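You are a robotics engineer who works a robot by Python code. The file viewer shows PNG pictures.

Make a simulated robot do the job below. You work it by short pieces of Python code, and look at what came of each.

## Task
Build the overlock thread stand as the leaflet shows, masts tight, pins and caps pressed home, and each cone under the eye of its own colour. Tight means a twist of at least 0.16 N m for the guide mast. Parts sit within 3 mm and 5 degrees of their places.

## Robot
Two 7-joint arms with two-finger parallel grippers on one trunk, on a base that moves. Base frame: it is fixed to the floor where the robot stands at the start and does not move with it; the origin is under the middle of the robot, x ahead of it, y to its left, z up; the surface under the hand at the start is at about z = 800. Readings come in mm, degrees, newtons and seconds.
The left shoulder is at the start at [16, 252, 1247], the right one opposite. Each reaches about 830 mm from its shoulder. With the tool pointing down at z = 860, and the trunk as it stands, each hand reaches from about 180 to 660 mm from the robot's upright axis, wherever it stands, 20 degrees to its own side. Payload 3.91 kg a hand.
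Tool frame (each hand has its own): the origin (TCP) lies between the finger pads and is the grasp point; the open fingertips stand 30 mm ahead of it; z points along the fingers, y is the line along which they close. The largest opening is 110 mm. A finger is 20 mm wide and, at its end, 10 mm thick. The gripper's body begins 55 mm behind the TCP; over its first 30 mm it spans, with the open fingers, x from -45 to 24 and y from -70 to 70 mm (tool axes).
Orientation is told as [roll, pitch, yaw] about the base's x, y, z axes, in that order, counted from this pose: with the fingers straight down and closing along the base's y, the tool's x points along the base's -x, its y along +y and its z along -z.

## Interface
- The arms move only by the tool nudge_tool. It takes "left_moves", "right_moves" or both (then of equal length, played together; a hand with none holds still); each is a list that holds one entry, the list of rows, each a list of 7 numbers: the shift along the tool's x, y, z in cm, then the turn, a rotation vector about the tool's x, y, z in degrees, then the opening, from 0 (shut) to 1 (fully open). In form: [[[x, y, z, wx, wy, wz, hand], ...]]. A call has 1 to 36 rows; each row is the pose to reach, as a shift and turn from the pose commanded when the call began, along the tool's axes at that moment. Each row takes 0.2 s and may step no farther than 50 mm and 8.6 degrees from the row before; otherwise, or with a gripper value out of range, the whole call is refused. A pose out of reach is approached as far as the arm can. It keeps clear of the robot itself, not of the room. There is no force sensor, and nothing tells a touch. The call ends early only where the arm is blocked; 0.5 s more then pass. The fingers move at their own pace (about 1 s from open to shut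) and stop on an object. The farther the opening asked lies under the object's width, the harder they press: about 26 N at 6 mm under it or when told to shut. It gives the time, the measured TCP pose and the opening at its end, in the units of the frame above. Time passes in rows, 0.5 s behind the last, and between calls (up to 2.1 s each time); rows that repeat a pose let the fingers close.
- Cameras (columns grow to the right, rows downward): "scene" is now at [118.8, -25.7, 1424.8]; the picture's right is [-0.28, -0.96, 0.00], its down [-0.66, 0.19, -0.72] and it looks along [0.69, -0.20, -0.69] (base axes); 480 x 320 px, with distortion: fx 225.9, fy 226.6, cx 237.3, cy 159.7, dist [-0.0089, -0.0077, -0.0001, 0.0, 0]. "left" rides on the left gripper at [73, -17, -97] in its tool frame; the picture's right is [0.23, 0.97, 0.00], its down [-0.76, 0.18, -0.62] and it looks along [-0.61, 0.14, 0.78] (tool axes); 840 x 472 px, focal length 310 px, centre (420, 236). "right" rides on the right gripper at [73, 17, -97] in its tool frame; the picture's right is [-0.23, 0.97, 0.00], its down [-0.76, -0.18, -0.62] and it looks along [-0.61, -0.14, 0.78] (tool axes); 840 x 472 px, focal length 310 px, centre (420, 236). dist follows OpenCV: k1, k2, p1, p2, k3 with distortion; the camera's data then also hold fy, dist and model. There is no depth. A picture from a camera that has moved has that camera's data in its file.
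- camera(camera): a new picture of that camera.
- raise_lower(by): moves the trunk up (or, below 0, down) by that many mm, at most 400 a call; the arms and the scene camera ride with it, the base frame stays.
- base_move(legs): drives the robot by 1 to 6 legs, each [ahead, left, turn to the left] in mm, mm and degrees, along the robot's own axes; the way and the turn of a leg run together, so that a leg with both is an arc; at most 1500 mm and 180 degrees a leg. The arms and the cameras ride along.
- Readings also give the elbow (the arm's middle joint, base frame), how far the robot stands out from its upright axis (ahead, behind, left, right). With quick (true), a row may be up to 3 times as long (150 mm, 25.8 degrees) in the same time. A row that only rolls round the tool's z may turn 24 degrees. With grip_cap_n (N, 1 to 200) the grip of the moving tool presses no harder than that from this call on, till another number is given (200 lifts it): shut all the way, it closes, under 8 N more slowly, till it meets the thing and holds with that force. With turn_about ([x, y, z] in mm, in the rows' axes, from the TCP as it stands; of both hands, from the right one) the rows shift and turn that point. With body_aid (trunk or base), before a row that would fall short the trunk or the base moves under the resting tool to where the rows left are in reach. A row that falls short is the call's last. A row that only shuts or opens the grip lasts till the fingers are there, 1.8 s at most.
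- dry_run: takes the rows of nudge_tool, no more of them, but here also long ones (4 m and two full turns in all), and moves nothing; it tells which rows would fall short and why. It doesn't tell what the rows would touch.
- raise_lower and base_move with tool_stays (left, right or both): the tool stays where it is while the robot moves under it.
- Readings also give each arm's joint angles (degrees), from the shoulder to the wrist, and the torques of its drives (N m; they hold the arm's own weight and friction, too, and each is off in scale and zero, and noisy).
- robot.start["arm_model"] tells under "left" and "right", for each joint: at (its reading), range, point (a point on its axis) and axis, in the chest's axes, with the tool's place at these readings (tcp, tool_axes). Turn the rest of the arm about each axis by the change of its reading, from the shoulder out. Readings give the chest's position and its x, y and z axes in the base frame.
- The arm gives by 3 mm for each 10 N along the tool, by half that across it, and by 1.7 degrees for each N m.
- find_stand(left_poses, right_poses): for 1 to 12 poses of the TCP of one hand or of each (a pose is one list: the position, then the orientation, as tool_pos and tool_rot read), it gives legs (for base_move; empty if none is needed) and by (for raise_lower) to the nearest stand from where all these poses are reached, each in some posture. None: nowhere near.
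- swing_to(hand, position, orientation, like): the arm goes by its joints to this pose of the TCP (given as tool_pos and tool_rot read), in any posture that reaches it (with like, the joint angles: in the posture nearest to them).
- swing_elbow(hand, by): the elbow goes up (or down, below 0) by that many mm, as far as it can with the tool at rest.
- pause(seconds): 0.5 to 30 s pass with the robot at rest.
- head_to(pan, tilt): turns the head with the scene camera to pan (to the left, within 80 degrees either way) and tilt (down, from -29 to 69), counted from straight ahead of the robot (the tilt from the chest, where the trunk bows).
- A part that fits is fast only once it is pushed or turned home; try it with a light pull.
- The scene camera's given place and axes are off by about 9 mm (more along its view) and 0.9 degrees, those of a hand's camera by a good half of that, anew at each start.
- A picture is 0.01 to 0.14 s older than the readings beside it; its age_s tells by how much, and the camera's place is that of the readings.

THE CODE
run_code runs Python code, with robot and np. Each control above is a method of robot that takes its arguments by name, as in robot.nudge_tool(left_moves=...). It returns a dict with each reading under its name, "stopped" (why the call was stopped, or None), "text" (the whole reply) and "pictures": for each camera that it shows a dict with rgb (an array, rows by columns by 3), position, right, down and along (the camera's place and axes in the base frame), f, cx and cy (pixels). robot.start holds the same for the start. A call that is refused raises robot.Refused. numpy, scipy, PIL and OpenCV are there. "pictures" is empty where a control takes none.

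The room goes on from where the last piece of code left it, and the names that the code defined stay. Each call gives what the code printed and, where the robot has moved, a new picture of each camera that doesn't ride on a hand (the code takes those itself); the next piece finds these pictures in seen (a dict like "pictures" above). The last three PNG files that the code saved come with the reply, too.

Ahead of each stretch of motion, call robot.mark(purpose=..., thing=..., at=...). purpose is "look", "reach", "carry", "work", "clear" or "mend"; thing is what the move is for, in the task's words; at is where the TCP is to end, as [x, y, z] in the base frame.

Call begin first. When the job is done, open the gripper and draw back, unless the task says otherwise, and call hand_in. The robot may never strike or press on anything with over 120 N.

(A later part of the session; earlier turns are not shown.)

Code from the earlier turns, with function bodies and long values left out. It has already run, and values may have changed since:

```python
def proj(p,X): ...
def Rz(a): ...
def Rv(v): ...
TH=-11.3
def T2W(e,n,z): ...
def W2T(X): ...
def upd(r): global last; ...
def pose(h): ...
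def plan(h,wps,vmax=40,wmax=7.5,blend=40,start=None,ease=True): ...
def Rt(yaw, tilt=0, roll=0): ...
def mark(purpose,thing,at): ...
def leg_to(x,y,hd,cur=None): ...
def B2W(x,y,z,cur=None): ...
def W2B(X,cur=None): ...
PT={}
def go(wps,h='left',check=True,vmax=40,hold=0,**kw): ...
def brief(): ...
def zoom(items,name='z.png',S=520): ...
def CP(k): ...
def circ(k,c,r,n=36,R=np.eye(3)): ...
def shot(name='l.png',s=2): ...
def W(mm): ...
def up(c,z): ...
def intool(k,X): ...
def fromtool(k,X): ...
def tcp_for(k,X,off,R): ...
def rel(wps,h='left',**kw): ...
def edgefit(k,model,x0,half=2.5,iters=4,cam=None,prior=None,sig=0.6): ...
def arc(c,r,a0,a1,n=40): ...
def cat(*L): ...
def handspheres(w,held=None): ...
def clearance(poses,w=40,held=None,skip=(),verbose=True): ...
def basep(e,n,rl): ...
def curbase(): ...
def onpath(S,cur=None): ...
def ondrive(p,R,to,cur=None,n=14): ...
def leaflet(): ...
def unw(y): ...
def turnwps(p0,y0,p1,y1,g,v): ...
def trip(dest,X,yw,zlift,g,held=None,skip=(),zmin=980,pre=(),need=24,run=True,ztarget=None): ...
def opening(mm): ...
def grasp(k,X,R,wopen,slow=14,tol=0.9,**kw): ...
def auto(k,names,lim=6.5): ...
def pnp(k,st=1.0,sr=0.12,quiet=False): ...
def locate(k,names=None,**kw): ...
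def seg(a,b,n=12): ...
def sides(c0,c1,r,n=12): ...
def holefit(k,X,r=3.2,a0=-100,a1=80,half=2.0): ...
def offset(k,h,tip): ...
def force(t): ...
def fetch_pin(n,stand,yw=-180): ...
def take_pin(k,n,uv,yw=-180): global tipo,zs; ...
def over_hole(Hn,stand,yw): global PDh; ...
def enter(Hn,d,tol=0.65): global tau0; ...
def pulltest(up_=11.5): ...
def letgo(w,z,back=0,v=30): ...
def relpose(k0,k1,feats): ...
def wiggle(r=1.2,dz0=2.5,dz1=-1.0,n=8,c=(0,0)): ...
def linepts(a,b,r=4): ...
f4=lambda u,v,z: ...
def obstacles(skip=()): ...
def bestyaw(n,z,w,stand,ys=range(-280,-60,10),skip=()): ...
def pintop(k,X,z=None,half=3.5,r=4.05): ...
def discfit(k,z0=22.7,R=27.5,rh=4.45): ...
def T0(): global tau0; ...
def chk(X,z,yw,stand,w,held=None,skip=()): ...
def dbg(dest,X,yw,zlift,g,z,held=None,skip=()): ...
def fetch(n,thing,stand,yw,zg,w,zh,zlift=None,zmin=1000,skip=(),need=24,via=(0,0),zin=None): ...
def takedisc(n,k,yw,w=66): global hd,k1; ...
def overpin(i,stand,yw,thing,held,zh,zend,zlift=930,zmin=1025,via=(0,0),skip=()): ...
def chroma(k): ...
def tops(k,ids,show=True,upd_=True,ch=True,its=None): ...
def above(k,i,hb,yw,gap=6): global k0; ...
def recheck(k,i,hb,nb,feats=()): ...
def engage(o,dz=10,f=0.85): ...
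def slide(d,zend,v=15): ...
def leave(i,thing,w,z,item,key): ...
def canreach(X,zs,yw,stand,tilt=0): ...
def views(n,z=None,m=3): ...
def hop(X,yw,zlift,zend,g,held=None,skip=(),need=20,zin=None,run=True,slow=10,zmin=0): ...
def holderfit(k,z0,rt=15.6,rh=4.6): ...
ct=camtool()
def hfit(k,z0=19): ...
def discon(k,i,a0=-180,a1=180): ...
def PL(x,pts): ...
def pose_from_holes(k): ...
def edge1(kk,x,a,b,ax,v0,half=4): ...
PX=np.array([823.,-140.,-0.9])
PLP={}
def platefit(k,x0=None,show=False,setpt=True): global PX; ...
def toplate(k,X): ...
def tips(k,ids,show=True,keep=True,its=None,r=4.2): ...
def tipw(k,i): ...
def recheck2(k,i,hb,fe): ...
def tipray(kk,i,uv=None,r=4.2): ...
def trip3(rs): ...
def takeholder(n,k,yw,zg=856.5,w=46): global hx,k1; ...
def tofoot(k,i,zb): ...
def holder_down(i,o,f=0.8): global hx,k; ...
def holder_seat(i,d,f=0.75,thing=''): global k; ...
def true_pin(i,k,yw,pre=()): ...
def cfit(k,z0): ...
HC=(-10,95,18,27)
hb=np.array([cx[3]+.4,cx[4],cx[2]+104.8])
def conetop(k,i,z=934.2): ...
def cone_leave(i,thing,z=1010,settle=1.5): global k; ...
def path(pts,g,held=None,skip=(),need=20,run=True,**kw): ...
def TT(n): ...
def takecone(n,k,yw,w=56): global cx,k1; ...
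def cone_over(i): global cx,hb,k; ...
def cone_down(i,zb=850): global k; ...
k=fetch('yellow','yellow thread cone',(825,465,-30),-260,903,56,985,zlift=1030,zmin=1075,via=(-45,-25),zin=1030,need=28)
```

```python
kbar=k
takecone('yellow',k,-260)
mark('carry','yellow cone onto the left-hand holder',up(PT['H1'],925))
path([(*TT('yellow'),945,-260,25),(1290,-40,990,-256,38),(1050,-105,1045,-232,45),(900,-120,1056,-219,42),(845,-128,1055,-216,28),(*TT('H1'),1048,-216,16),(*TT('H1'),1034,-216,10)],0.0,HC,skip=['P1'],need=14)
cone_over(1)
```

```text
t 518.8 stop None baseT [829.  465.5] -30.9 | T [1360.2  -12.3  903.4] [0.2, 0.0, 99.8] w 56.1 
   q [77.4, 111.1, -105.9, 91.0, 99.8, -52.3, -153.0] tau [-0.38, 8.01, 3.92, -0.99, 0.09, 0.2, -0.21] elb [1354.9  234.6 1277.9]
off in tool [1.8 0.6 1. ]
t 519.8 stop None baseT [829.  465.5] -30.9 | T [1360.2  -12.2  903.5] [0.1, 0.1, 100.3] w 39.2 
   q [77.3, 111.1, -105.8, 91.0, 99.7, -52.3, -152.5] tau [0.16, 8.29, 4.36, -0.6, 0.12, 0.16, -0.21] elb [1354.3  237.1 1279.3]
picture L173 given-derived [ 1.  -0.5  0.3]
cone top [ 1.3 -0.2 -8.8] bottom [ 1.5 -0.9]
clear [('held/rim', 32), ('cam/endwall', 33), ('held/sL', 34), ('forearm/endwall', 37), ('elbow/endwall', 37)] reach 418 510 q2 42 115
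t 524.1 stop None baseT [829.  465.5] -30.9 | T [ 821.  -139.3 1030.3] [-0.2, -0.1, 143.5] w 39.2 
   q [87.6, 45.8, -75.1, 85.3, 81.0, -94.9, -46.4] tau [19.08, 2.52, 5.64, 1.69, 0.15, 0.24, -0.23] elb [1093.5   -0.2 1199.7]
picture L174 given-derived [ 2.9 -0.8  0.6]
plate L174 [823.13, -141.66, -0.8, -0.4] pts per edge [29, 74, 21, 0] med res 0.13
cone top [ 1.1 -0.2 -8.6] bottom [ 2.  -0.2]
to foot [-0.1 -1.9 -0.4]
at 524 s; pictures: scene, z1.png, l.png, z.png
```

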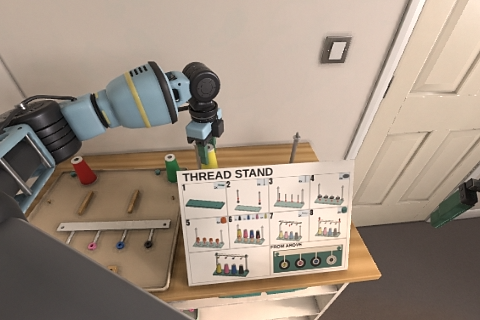

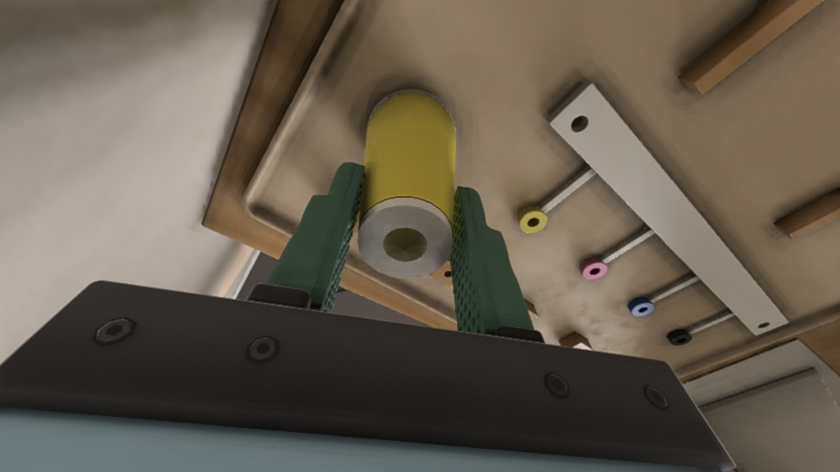

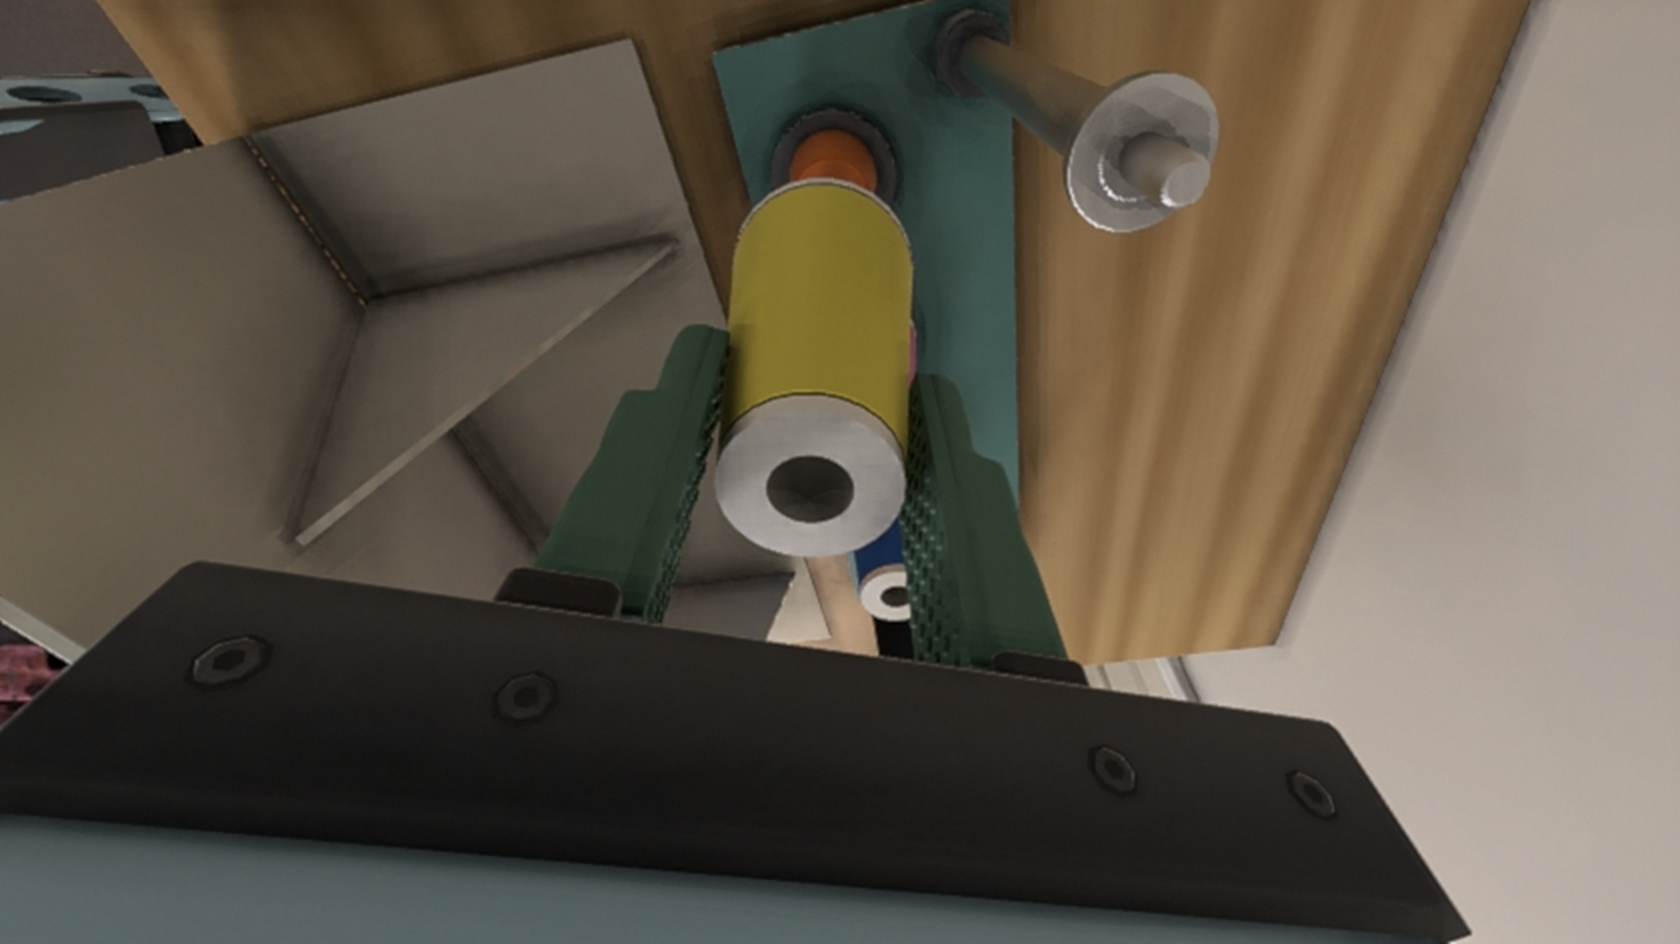

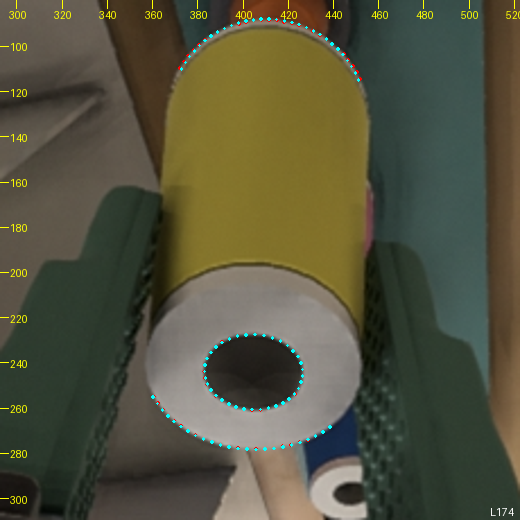

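```python
hb[:2]=1.2,-0.2
cone_down(1)
cone_leave(1,'yellow cone',z=1020)
```

```text
t 526.0 stop None baseT [829.  465.5] -30.9 | T [ 823.  -142.5  946.6] [-0.2, -0.1, 143.4] w 39.2 
   q [79.9, 44.1, -76.8, 81.0, 76.1, -86.5, -48.9] tau [19.35, 3.13, 6.18, 2.3, 0.09, 0.26, -0.23] elb [1091.7    5.7 1165.1]
picture L175 given-derived [ 0.9 -0.7  1. ]
plate L175 [824.34, -140.21, -0.88, -0.0] pts per edge [22, 69, 28, 0] med res 0.12
cone top [ 1.2 -0.2 -8.7] bottom [ 2.  -0.3]
to foot [ 0.2  2.3 -0. ]
t 527.7 stop None baseT [829.  465.5] -30.9 | T [ 822.6 -140.2  926.3] [-0.2, -0.1, 143.4] w 39.2 
   q [78.0, 43.7, -77.2, 80.3, 75.0, -84.5, -49.0] tau [18.66, 3.41, 5.39, 2.35, 0.16, 0.15, -0.29] elb [1091.3    9.9 1152.8]
force [ 0.6  0.6 -1.1]
picture L176 given-derived [ 2.3 -0.4  1.3]
plate L176 [823.85, -140.36, -0.86, -0.86] pts per edge [22, 72, 17, 0] med res 0.12
cone top [ 1.1 -0.2 -8.5] bottom [ 1.9 -0.3]
bottom z 830.9001894281273 to foot [ 0.1 -0.2 -0.9]
t 529.7 stop None baseT [829.  465.5] -30.9 | T [ 823.1 -139.8 1020.3] [-0.2, -0.1, 143.4] w 56.4 
   q [86.1, 45.7, -74.7, 84.8, 79.9, -94.1, -47.0] tau [18.83, 2.41, 5.91, 2.0, 0.21, 0.08, -0.17] elb [1098.7    1.  1193.9]
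picture L177 given-derived [ 0.  -0.4 -0.3]
plate L177 [824.1, -140.39, -0.83, 1.1] pts per edge [72, 60, 23, 4] med res 0.13
cone 1 top off the foot axis [-0.9  0.3] z 933.4
at 530 s; pictures: scene, z0.png, l.png, z.png
```

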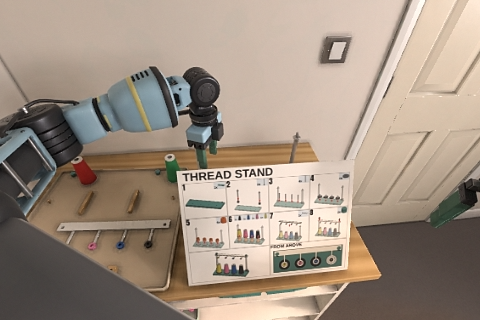

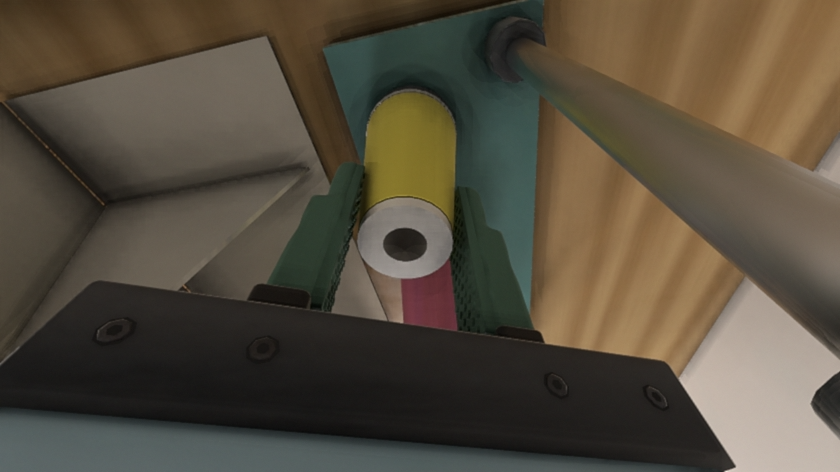

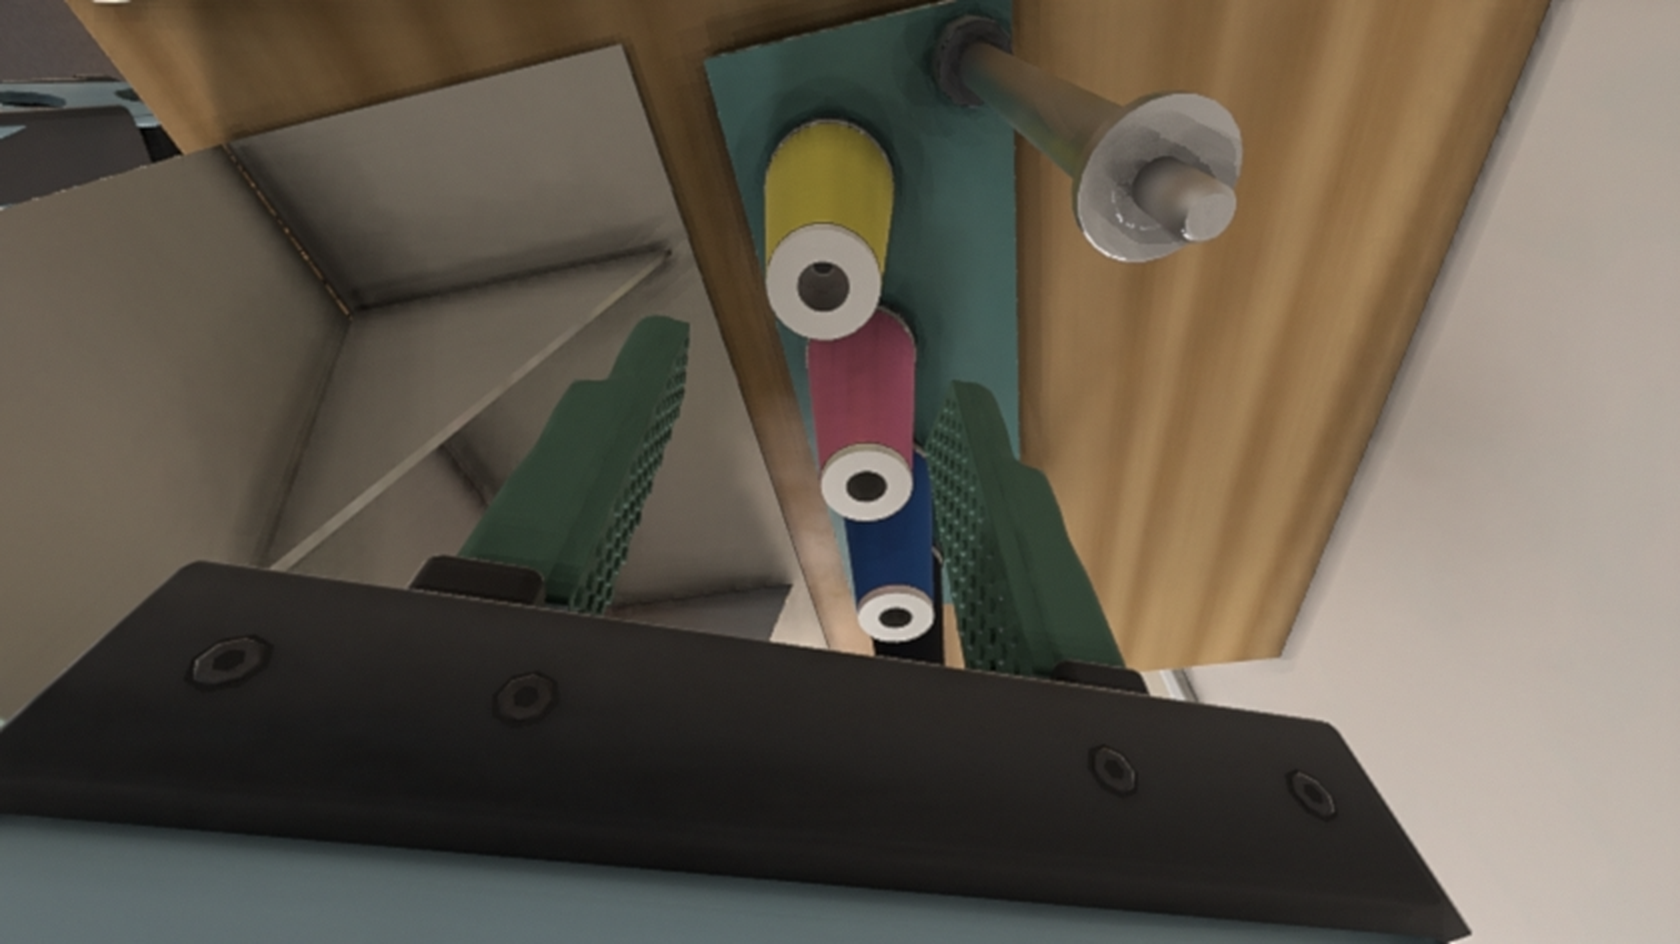

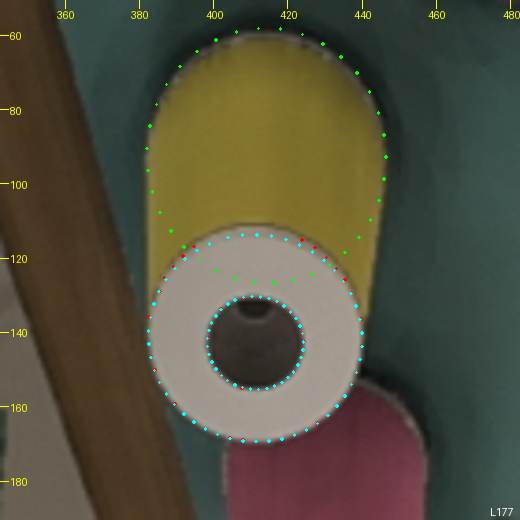

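```python
def BL(x,pts,z=814.6): 
    pts=np.atleast_2d(np.array(pts,float));return PL(x,np.c_[pts[:,:2],np.full(len(pts),z)])
BX=np.array([1129.2,-67.3,-3.88]);its=[]
for kk in('L172','L173','L166'):
    o={}
    for nm,q,r in (('L',(156,0),4.6),('R',(-156,0),4.6),('Y',(120,62),3.3),('P',(40,62),3.3),('B',(-40,62),3.3),('K',(-120,62),3.3)):
        X=BL(BX,[q])[0];u,v=proj(CP(kk),X)
        if kk=='L166' and nm=='P': continue
        y,E,M=edgefit(kk,lambda y:arc([y[0],y[1],814.6],y[2],0,350,30),[X[0],X[1],r],half=2);o[nm]=np.r_[Rz(-BX[2])[:2,:2]@(W2T([*y[:2],0])[:2]-BX[:2]),y[2]]
    print(kk,{n:np.round(v,1).tolist() for n,v in o.items()})
    for nm,a,b in (('front',(-110,12),(110,12)),('back',(-150,-12),(150,-12))):
        y,E,M=edgefit(kk,lambda y:seg(*BL(BX,[(a[0],y[0]),(b[0],y[1])]),60),[a[1],b[1]],half=3);print('  ',nm,y)
    ov=np.array([proj(CP(kk),X) for X in BL(BX,[(a,b) for a in np.linspace(-168,168,40) for b in(-12,12)])])
    its.append((kk,*proj(CP(kk),PT['bar']),160,[ov]))
zoom(its[:2],'z3.png',S=800)
```

```text
L172 {'L': [155.8, 0.1, 4.6], 'R': [-155.8, 0.0, 4.2], 'Y': [119.9, 62.1, 4.0], 'P': [40.0, 62.0, 3.8], 'B': [-40.0, 62.1, 3.6], 'K': [-119.9, 62.1, 3.8]}
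   front [11.5 11.1]
   back [-17.1 -16.9]
L173 {'L': [156.6, 0.1, 4.7], 'R': [-155.4, -0.5, 4.4], 'Y': [120.6, 62.0, 4.0], 'P': [40.5, 61.9, 3.8], 'B': [-39.6, 61.8, 3.6], 'K': [-119.8, 61.7, 4.0]}
   front [10.9 11.1]
   back [-12.7 -10.6]
L166 {'L': [156.0, 0.1, 4.6], 'R': [-155.9, 0.3, 4.1], 'Y': [120.1, 62.1, 4.0], 'B': [-39.9, 62.2, 3.7], 'K': [-119.9, 62.3, 3.9]}
   front [11.3 11. ]
   back [-17.  -17.1]
at 530 s; pictures: z3.png
```

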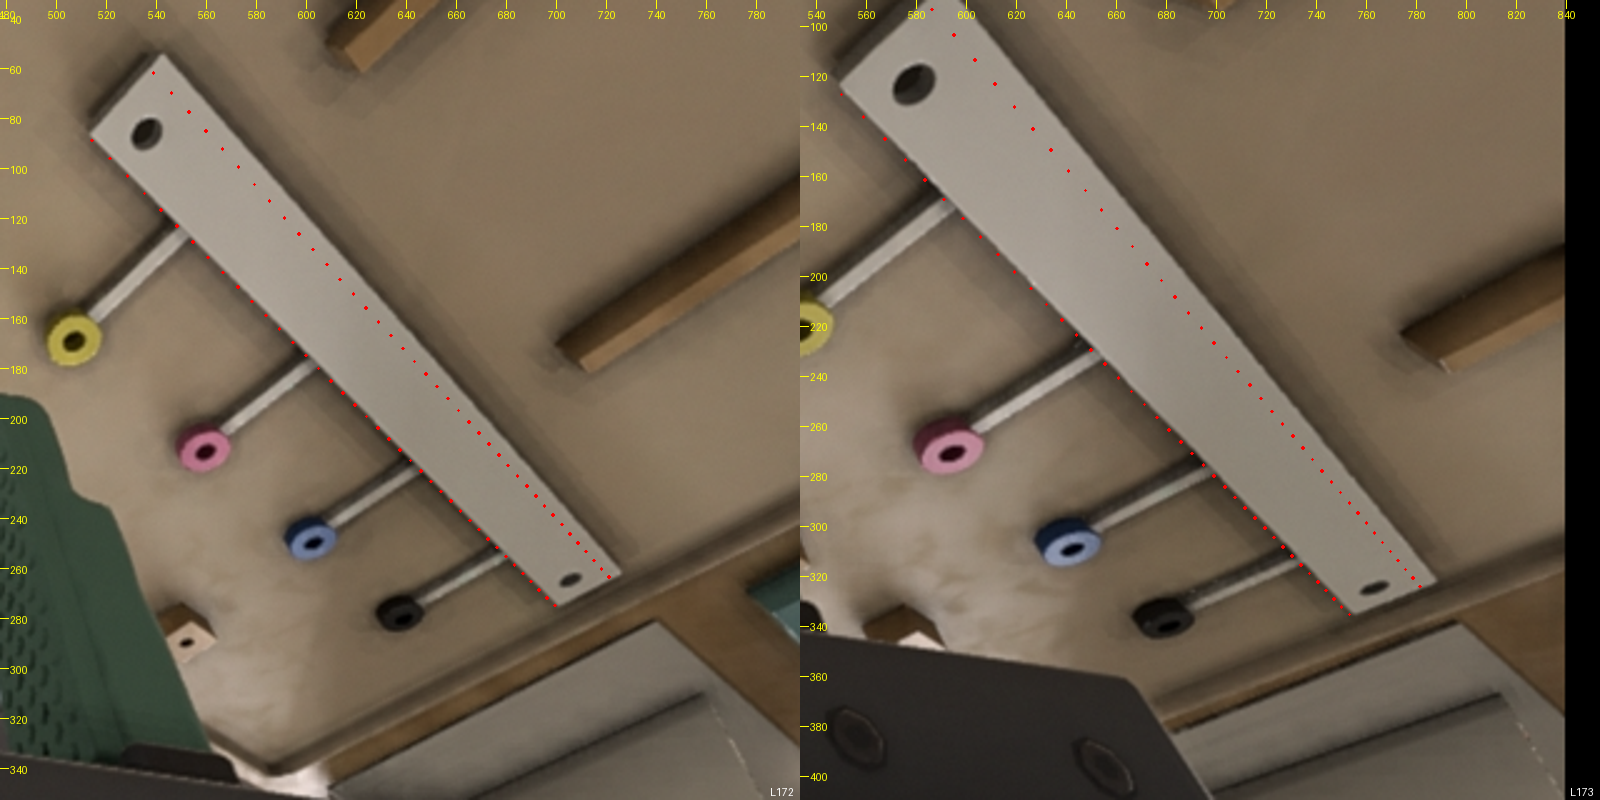

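```python
def collar(kk,side,z=1009.5,r=12.0,its=None):
    if kk not in PLP: platefit(kk,setpt=False)
    q0=np.array([36,-62] if side=='L' else [-276,-62]);X=PL(PLP[kk],[[*q0,z]])[0];d=X[:2]-CP(kk)['position'][:2];a=np.degrees(np.arctan2(d[1],d[0]))
    def mod(y): return cat(arc([y[0],y[1],z],y[2],a+28,a+88,14),arc([y[0],y[1],z],y[2],a-88,a-28,14),arc([y[0],y[1],z],y[2],a+100,a+260,24))
    y,E,M=edgefit(kk,mod,[X[0],X[1],r],half=4,iters=6);Y=np.r_[y[:2],z]
    o=toplate(kk,CP(kk)['position']);q=toplate(kk,Y);s=(q-o)[:2]/(o[2]-q[2]);print(kk,side,np.round(q[:2]-q0,1),'r',round(y[2],2),'slope',np.round(s,2))
    if its is not None: its.append((kk,*proj(CP(kk),Y),48,[E,M,circ(kk,Y+[0,0,18.5],2.75,16),circ(kk,Y,4,16)]))
    return q[:2]-q0,s
its=[]
rl=[collar(kk,'L',its=its) for kk in('L177','L174','L121','L114')];trip3(rl)
rr=[collar(kk,'R',its=its) for kk in('L159','L156','L149','L92','L162')];trip3(rr)
zoom(its,'z3.png',S=450)
```

```text
L177 L [-1.  0.] r 12.06 slope [-0.3 -0.4]
L174 L [-1.   0.2] r 12.09 slope [-0.3 -0.4]
L121 L [-0.7  0.1] r 12.08 slope [-0.3 -0.3]
L114 L [-1.2 -0.1] r 12.1 slope [-0.3 -0.4]
  => offset [-0.7  0.4] dz 0.8 res [-0.  -0.   0.  -0.2 -0.3  0.   0.2  0.1]
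L159 R [-0.4  0.3] r 11.85 slope [-0.6  0.1]
L156 R [0.1 0. ] r 11.85 slope [-0.5  0.1]
L149 R [0.2 0.2] r 11.94 slope [-0.5  0.1]
L92 R [-0.2  0.4] r 11.85 slope [-0.5  0.1]
L162 R [-1.1  0.6] r 11.98 slope [-1.2  0.1]
  => offset [0.7 0.2] dz 1.5 res [ 0.2  0.  -0.2  0.3 -0.2  0.1  0.2 -0.1 -0.  -0.3]
at 530 s; pictures: z3.png
```

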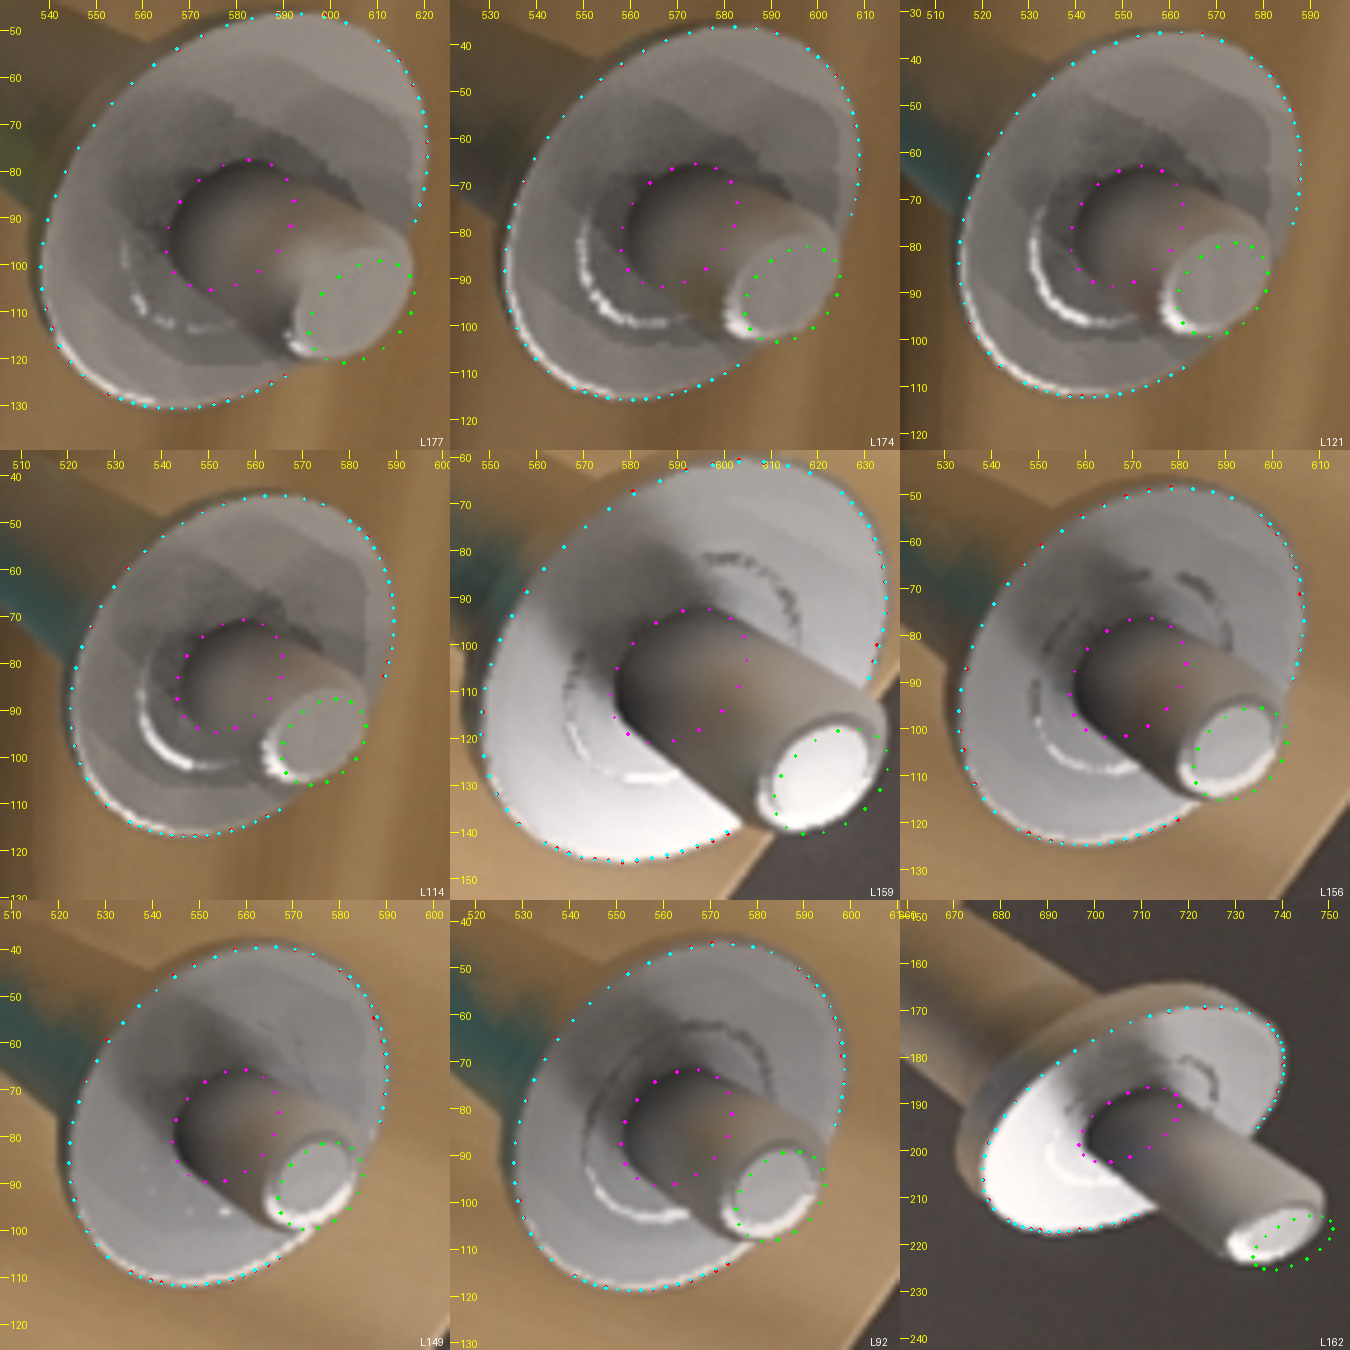

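```python
PT['bar']=BL(BX,[(0,-3)])[0];yb=-191.3+BX[2];print(W2T(Rt(yb)[:,0]),np.degrees(np.arctan2(*W2T(Rt(yb)[:,0])[[1,0]])))
mark('reach','guide bar',up(PT['bar'],838.6))
path([(830,-134,1050,-216,25),(900,-115,1062,-212,38),(1060,-78,1000,-199,45),(*TT('bar'),925,yb,35),(*TT('bar'),895,yb,12)],W(42),need=18)
k=shot();locate(k);print(intool(k,PT['bar']))
```

```text
[ 1.  -0.1  0. ] -3.880000000000017
clear [('finger/sL', 39), ('finger/leaflet', 50), ('body-/leaflet', 52), ('finger/slat1', 56), ('body/leaflet', 58)] reach 406 508 q2 42 91
t 532.8 stop None baseT [829.  465.5] -30.9 | T [1128.2  -68.9  894.4] [-0.1, 0.2, 165.1] w 42.0 
   q [63.8, 90.1, -82.4, 105.7, 81.3, -62.1, -45.1] tau [6.89, 9.55, 4.92, 1.48, 0.12, 0.18, -0.18] elb [1309.1  131.  1232.7]
picture L178 given-derived [-0.1 -0.1  1.1]
pnp L178 ['eyeP'] [-0.41, 0.79, 0.28, 0.04, 0.02, 0.0] maxres 0.02
[ 1.3  2.2 80.1]
at 533 s; pictures: scene, l.png
```

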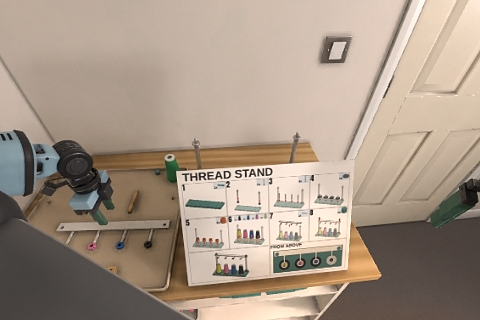

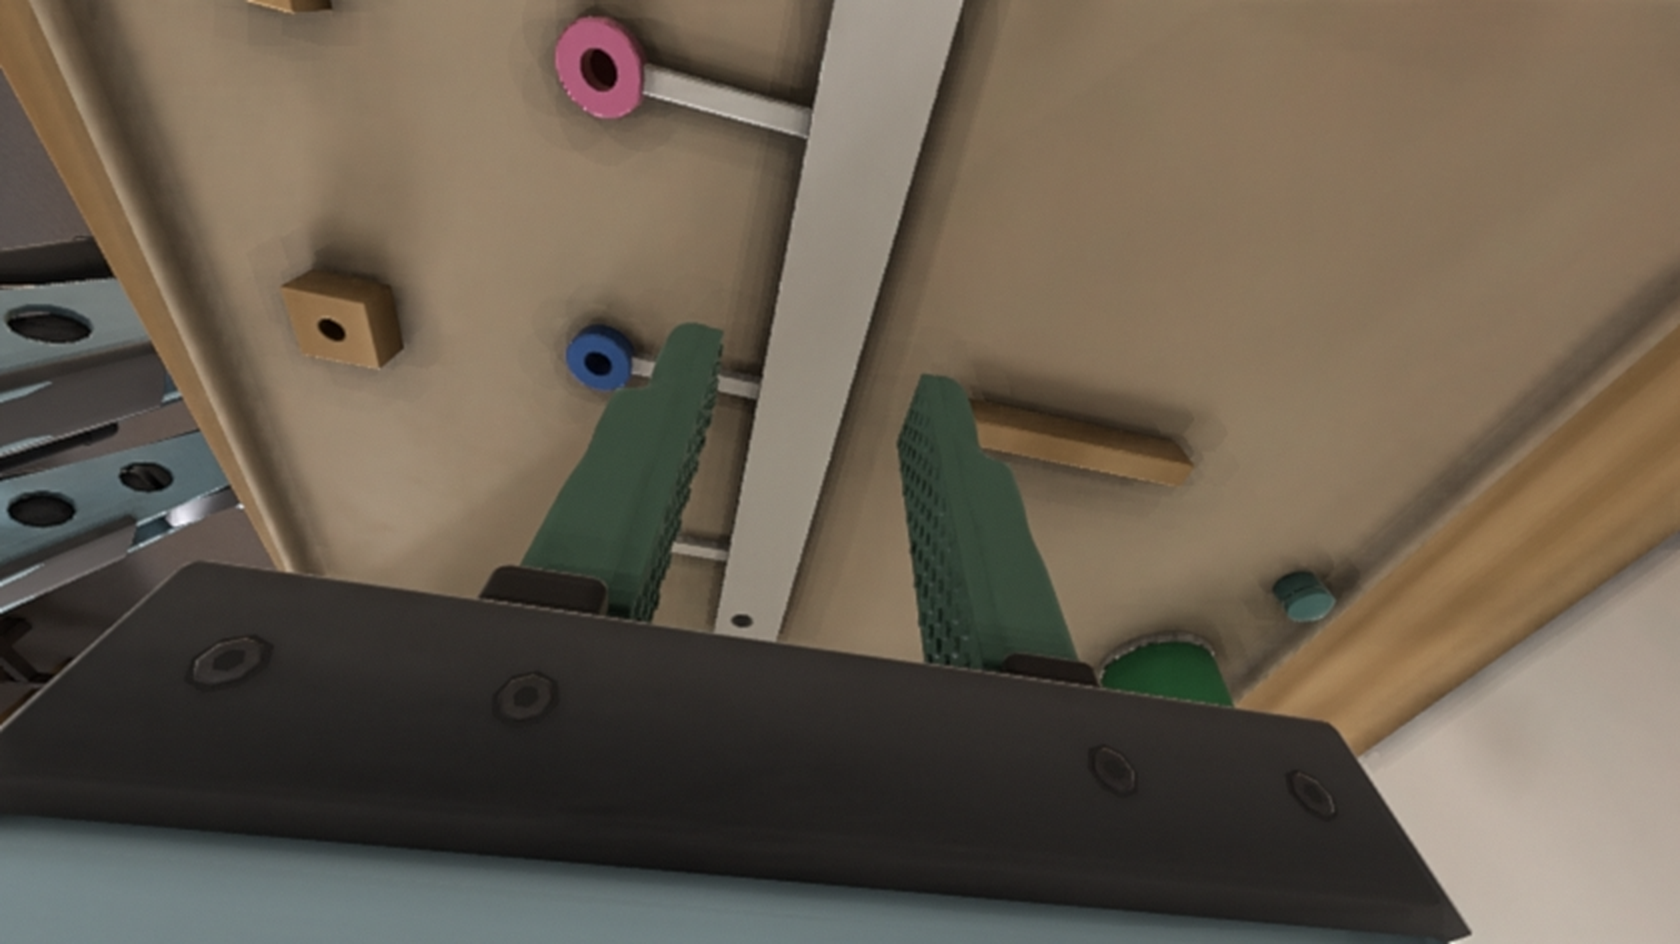

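```python
def barT(x,pts):
    """bar axes (x to the yellow end, y to the eyes, z up from its top) -> tool; x=(tx,ty,tz,rx,ry,rz deg)"""
    pts=np.atleast_2d(np.array(pts,float));return (pts*[1,-1,-1])@Rv(np.array(x[3:6])).T+x[:3]
def barmodel(parts):
    P,Tn=cat(*parts)
    return lambda x:(barT(x,P),barT(np.r_[0,0,0,x[3:6]],Tn))
print(Rv(np.array([0,0,90.])).round(2))
x0=np.r_[intool(k,BL(BX,[(0,0)])[0]),0,0,0]
def mod(y):
    parts=[seg((-110,y[6],0),(-50,y[6],0),12),seg((-30,y[6],0),(30,y[6],0),14),seg((50,y[6],0),(68,y[6],0),5),seg((-150,y[7],0),(68,y[7],0),40),arc((40,62,0),y[8],0,350,24),arc((40,62,0),y[9],-50,230,30),arc((-40,62,0),y[8],0,350,20),arc((-156,0,0),4.4,0,350,16),seg((40+y[10],14,0),(40+y[10],48,0),8),seg((40-y[10],14,0),(40-y[10],48,0),8)]
    return barmodel(parts)(y)
y,E,M=edgefit(k,mod,np.r_[x0,11,-17,4,10,2.5],half=3,iters=6,cam=ct,prior=lambda y:[y[3]/0.1,y[4]/0.1,(y[2]-x0[2])/0.5]);print(x0,np.round(y,2).tolist())
zoom([(k,400,160,160,[E,M])],'z3.png',S=1000)
```

```text
[[ 0. -1.  0.]
 [ 1.  0.  0.]
 [ 0.  0.  1.]]
[ 1.3 -0.8 80.1  0.   0.   0. ] [1.83, -1.26, 80.64, 0.01, 0.01, 0.33, 11.11, -17.06, 4.25, 9.96, 2.46]
at 533 s; pictures: z3.png
```

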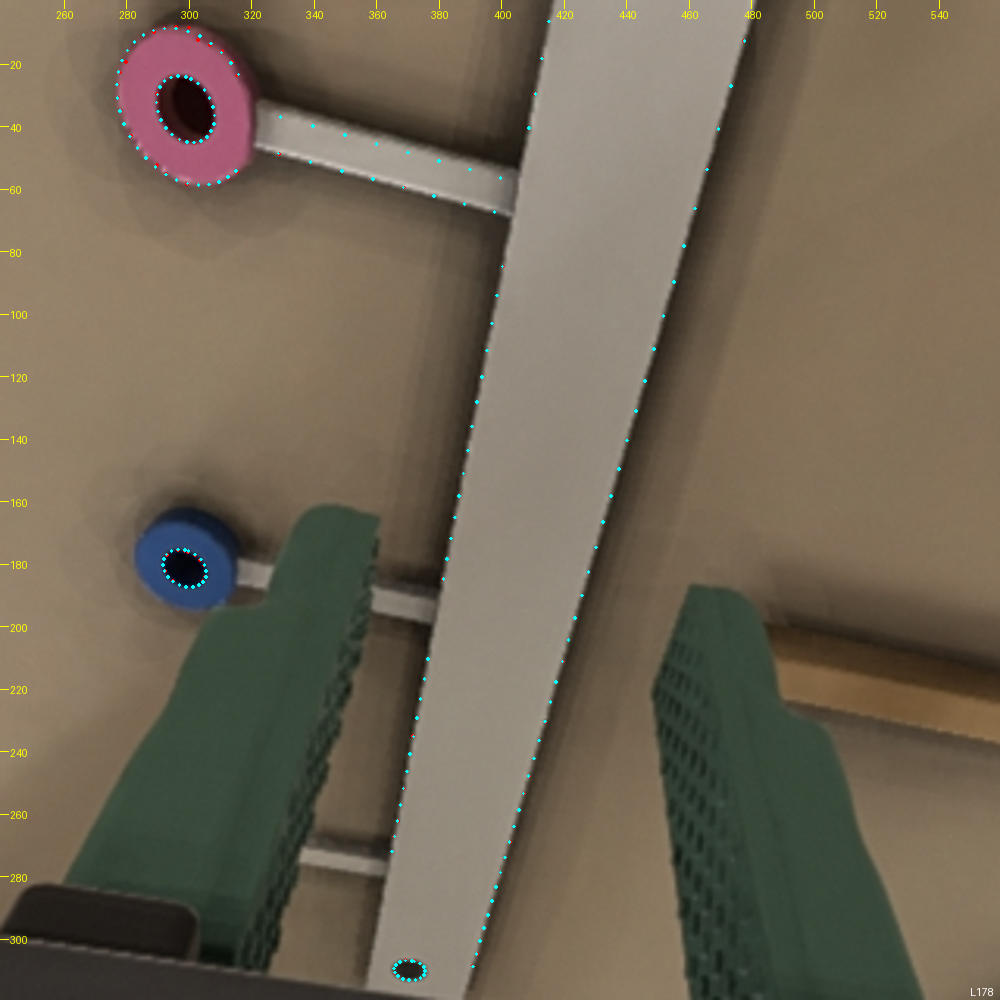

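```python
X=fromtool(k,barT(y,[(0,-3,0)])[0]);print(W2T(X))
grasp(k,up(X,X[2]+23.3),Rt(yb),42)
k1=shot('z1.png',1)
def barfit(k,x0,show=True,flat=False):
    parts=[seg((-62,11.1,0),(-48,11.1,0),6),seg((14,11.1,0),(33,11.1,0),8),seg((47,11.1,0),(68,11.1,0),8),seg((-62,-17.05,0),(-28,-17.05,0),12),seg((14,-17.05,0),(68,-17.05,0),20),arc((40,62,0),4.25,0,350,24),arc((40,62,0),9.96,-50,230,30),arc((-40,62,0),4.25,0,350,20)]
    x,E,M=edgefit(k,barmodel(parts),x0,half=4,iters=6,cam=ct,prior=(lambda y:[y[3]/0.05,y[4]/0.05]) if flat else None)
    print('bar in hand',np.round(x,2).tolist(),'holes',np.round(barT(x,[(156,0,-8),(-156,0,-8)]),1).tolist())
    if show: zoom([(k,370,160,160,[E,M])],'z3.png',S=900)
    return x
bx=barfit(k1,[0,-3,23.3,0,0,0])
```

```text
[1129.6  -69.9  814. ]
t 534.4 stop None baseT [829.  465.5] -30.9 | T [1130.8  -70.   840. ] [-0.1, 0.2, 165.1] w 42.0 
   q [59.1, 85.0, -85.1, 99.2, 79.2, -54.9, -45.4] tau [7.56, 10.56, 4.62, 0.67, 0.22, 0.22, -0.31] elb [1293.6  117.2 1212.9]
off in tool [-0.7  0.6  2.9]
t 535.2 stop None baseT [829.  465.5] -30.9 | T [1129.5  -69.9  838.8] [-0.1, 0.2, 165.1] w 27.3 
   q [59.1, 84.9, -85.0, 99.3, 79.0, -55.0, -45.2] tau [7.57, 10.86, 4.18, 1.61, 0.21, 0.19, -0.21] elb [1296.   116.5 1207.9]
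picture L179 given-derived [1.2 0.1 0.9]
bar in hand [-0.6, -3.06, 24.81, 0.26, -0.09, 0.29] holes [[155.4, -2.3, 33.1], [-156.6, -3.9, 32.6]]
at 535 s; pictures: scene, z1.png, z3.png
```

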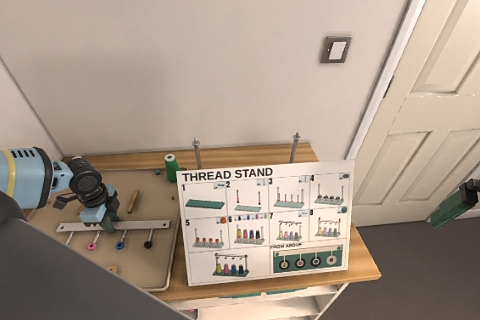

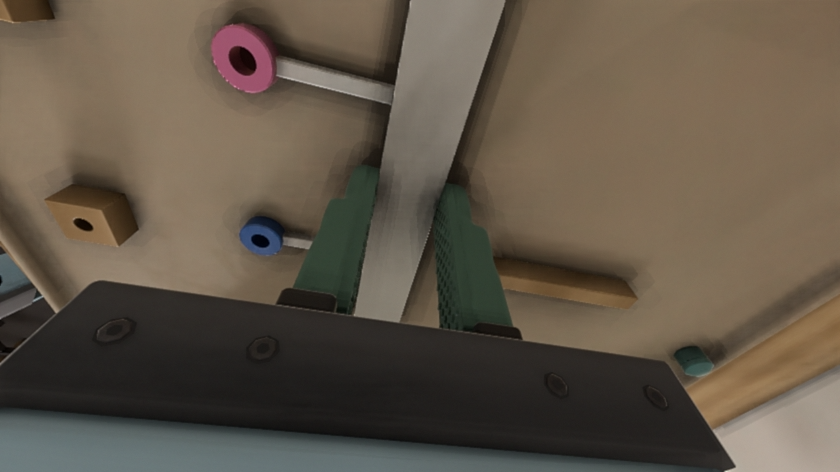

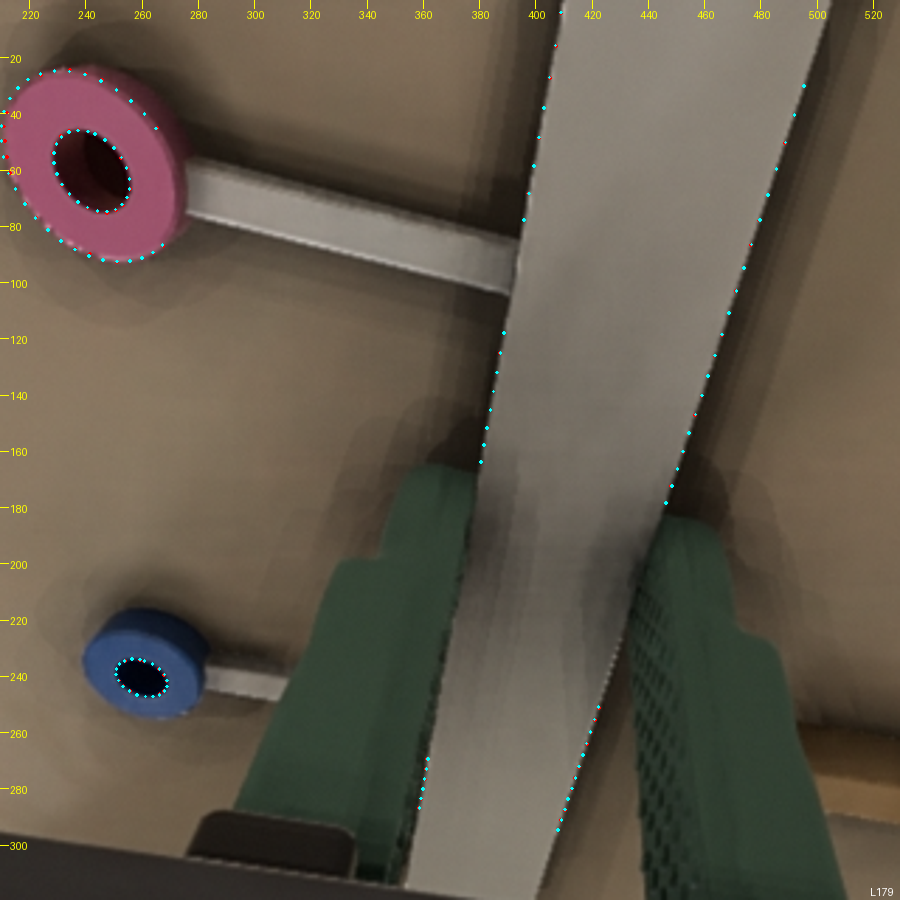

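```python
_hs=handspheres
def handspheres(w,held=None):
    if held!='bar': return _hs(w,held)
    H,Hr,Hn=_hs(w,None);P=[[x,y,29] for x in np.linspace(-165,165,34) for y in(-9,9)]+[[x,y,29] for x in(-120,-40,40,120) for y in(-25,-40,-55,-68)]
    return np.vstack([H,P]),np.r_[Hr,np.full(len(P),8.)],Hn+['bar']*len(P)
mark('carry','guide bar onto the two mast pegs',up(PT['mid'],1043))
T0();rel([((0,0,10),0.0,8),((0,0,50),0.0,22)])
k=shot('z1.png',1);bx=barfit(k,bx,False)
dest=(838,430,-56);to=basep(*dest);cur=curbase();yend=-191.3+PX[2]
X=up(PT['mid'],1100)+Rz(TH)@[0,10,0];bp=W2B(X,to);y1=yend-(to[2]-cur[2]);b=B2W(bp[0],bp[1],1100);print(W2T(b),y1)
p=pose('left')[0];m1=T2W(1110,-95,990);m2=T2W(1050,-165,1085)
wps=turnwps(p,yb,m1,yb+3,0.0,36)+turnwps(m1,yb+3,m2,yb+(y1-yb)*.6,0.0,38)+turnwps(m2,yb+(y1-yb)*.6,b,y1,0.0,32)
clearance(onpath(plan('left',wps)),28,'bar');clearance(ondrive(b,Rt(y1),to),28,'bar')
```

```text
t 536.6 stop None baseT [829.  465.5] -30.9 | T [1130.6  -70.3  888.8] [-0.1, 0.2, 165.1] w 27.3 
   q [61.7, 89.6, -81.2, 104.4, 81.3, -61.2, -45.8] tau [7.57, 10.53, 5.35, 1.07, 0.19, 0.08, -0.32] elb [1306.2  132.2 1230.3]
picture L180 given-derived [ 2.9 -1.  -0.3]
bar in hand [-0.78, -3.08, 25.22, 0.51, -0.15, 0.34] holes [[155.2, -2.2, 33.6], [-156.8, -4.1, 32.8]]
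[ 969.1 -153.5 1100. ] -167.02565975315562
clear [('bar/sL', 25), ('bar/slat1', 51), ('bar/slat2', 53), ('bar/rim', 55), ('finger/slat1', 63)] reach 429 486 q2 62 90
clear [('bar/sL', 35), ('bar/sR', 35), ('finger/sL', 46), ('bar/leaflet', 67), ('finger/leaflet', 116)] reach 483 483 q2 62 62
at 537 s; pictures: scene, z1.png
```

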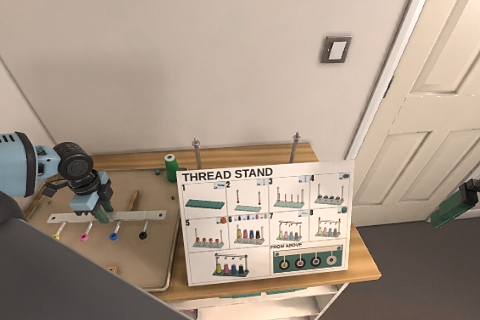

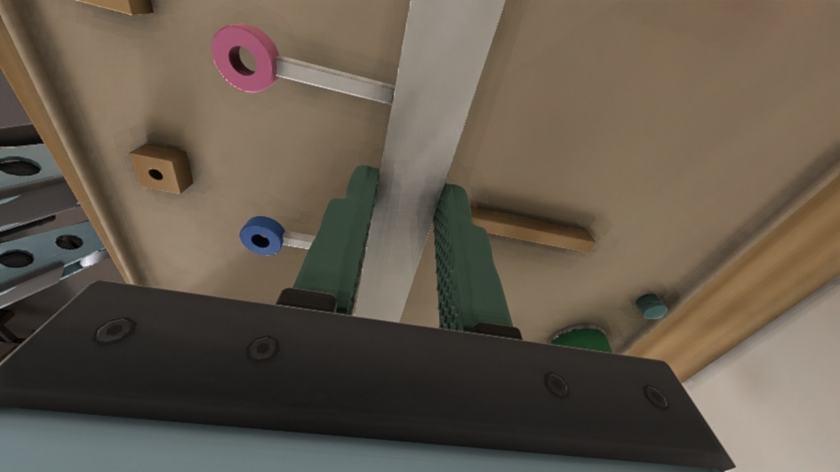

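```python
b=up(b,1105);m1=T2W(1118,-92,1000);m2=T2W(1070,-140,1098)
wps=turnwps(p,yb,m1,yb+3,0.0,34)+turnwps(m1,yb+3,m2,yb+(y1-yb)*.5,0.0,36)+turnwps(m2,yb+(y1-yb)*.5,b,y1,0.0,30)
c=min(clearance(onpath(plan('left',wps)),28,'bar'),clearance(ondrive(b,Rt(y1),to),28,'bar'))
assert c>30
go(wps);upd(robot.base_move(legs=[leg_to(*to)]));brief()
R=Rt(yend+0.3);c=tcp_for('none',up(PT['mid'],1028),np.array([-0.8,-3.1,33.2]),R)
go([(c+[0,0,28],R,0.0,18),(c+[0,0,16],R,0.0,8)])
k=shot();bx=barfit(k,bx,False);platefit(k,show=True)
```

```text
clear [('bar/sL', 37), ('bar/slat1', 51), ('bar/slat2', 53), ('bar/rim', 56), ('finger/slat1', 63)] reach 426 483 q2 62 90
clear [('bar/sL', 40), ('bar/sR', 40), ('finger/sL', 51), ('bar/leaflet', 67), ('finger/leaflet', 117)] reach 483 483 q2 62 62
t 539.4 stop None baseT [829.  465.5] -30.9 | T [ 969.  -151.6 1105.5] [-0.1, -0.5, -167.1] w 27.3 
   q [89.7, 66.3, -67.3, 93.8, 86.6, -102.5, -8.8] tau [15.21, 3.63, 5.63, 1.79, 0.18, 0.26, -0.27] elb [1205.4   36.7 1229.4]
t 541.4 stop None baseT [835.8 429. ] -55.6 | T [ 708.5 -190.5 1103.9] [0.1, -0.1, 168.1] w 27.3 
   q [89.7, 66.3, -67.4, 94.1, 86.3, -102.6, -8.7] tau [14.96, 3.37, 6.08, 1.21, 0.23, 0.08, -0.25] elb [1000.3 -116.  1228.7]
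t 542.8 stop None baseT [835.8 428.9] -55.6 | T [ 702.3 -201.3 1077. ] [0.1, -0.1, 168.1] w 27.3 
   q [87.1, 65.4, -68.2, 91.2, 84.4, -99.3, -11.0] tau [15.0, 3.79, 5.92, 1.15, 0.16, 0.22, -0.27] elb [ 996.6 -118.2 1221.7]
picture L181 given-derived [ 3.  -0.9  2. ]
bar in hand [-0.94, -3.2, 25.74, 0.71, -0.29, 0.34] holes [[155.0, -2.4, 34.5], [-157.0, -4.2, 32.9]]
plate L181 [824.02, -141.06, -0.8, 0.0] pts per edge [29, 0, 0, 0] med res 0.18
at 543 s; pictures: scene, l.png, z3.png
```

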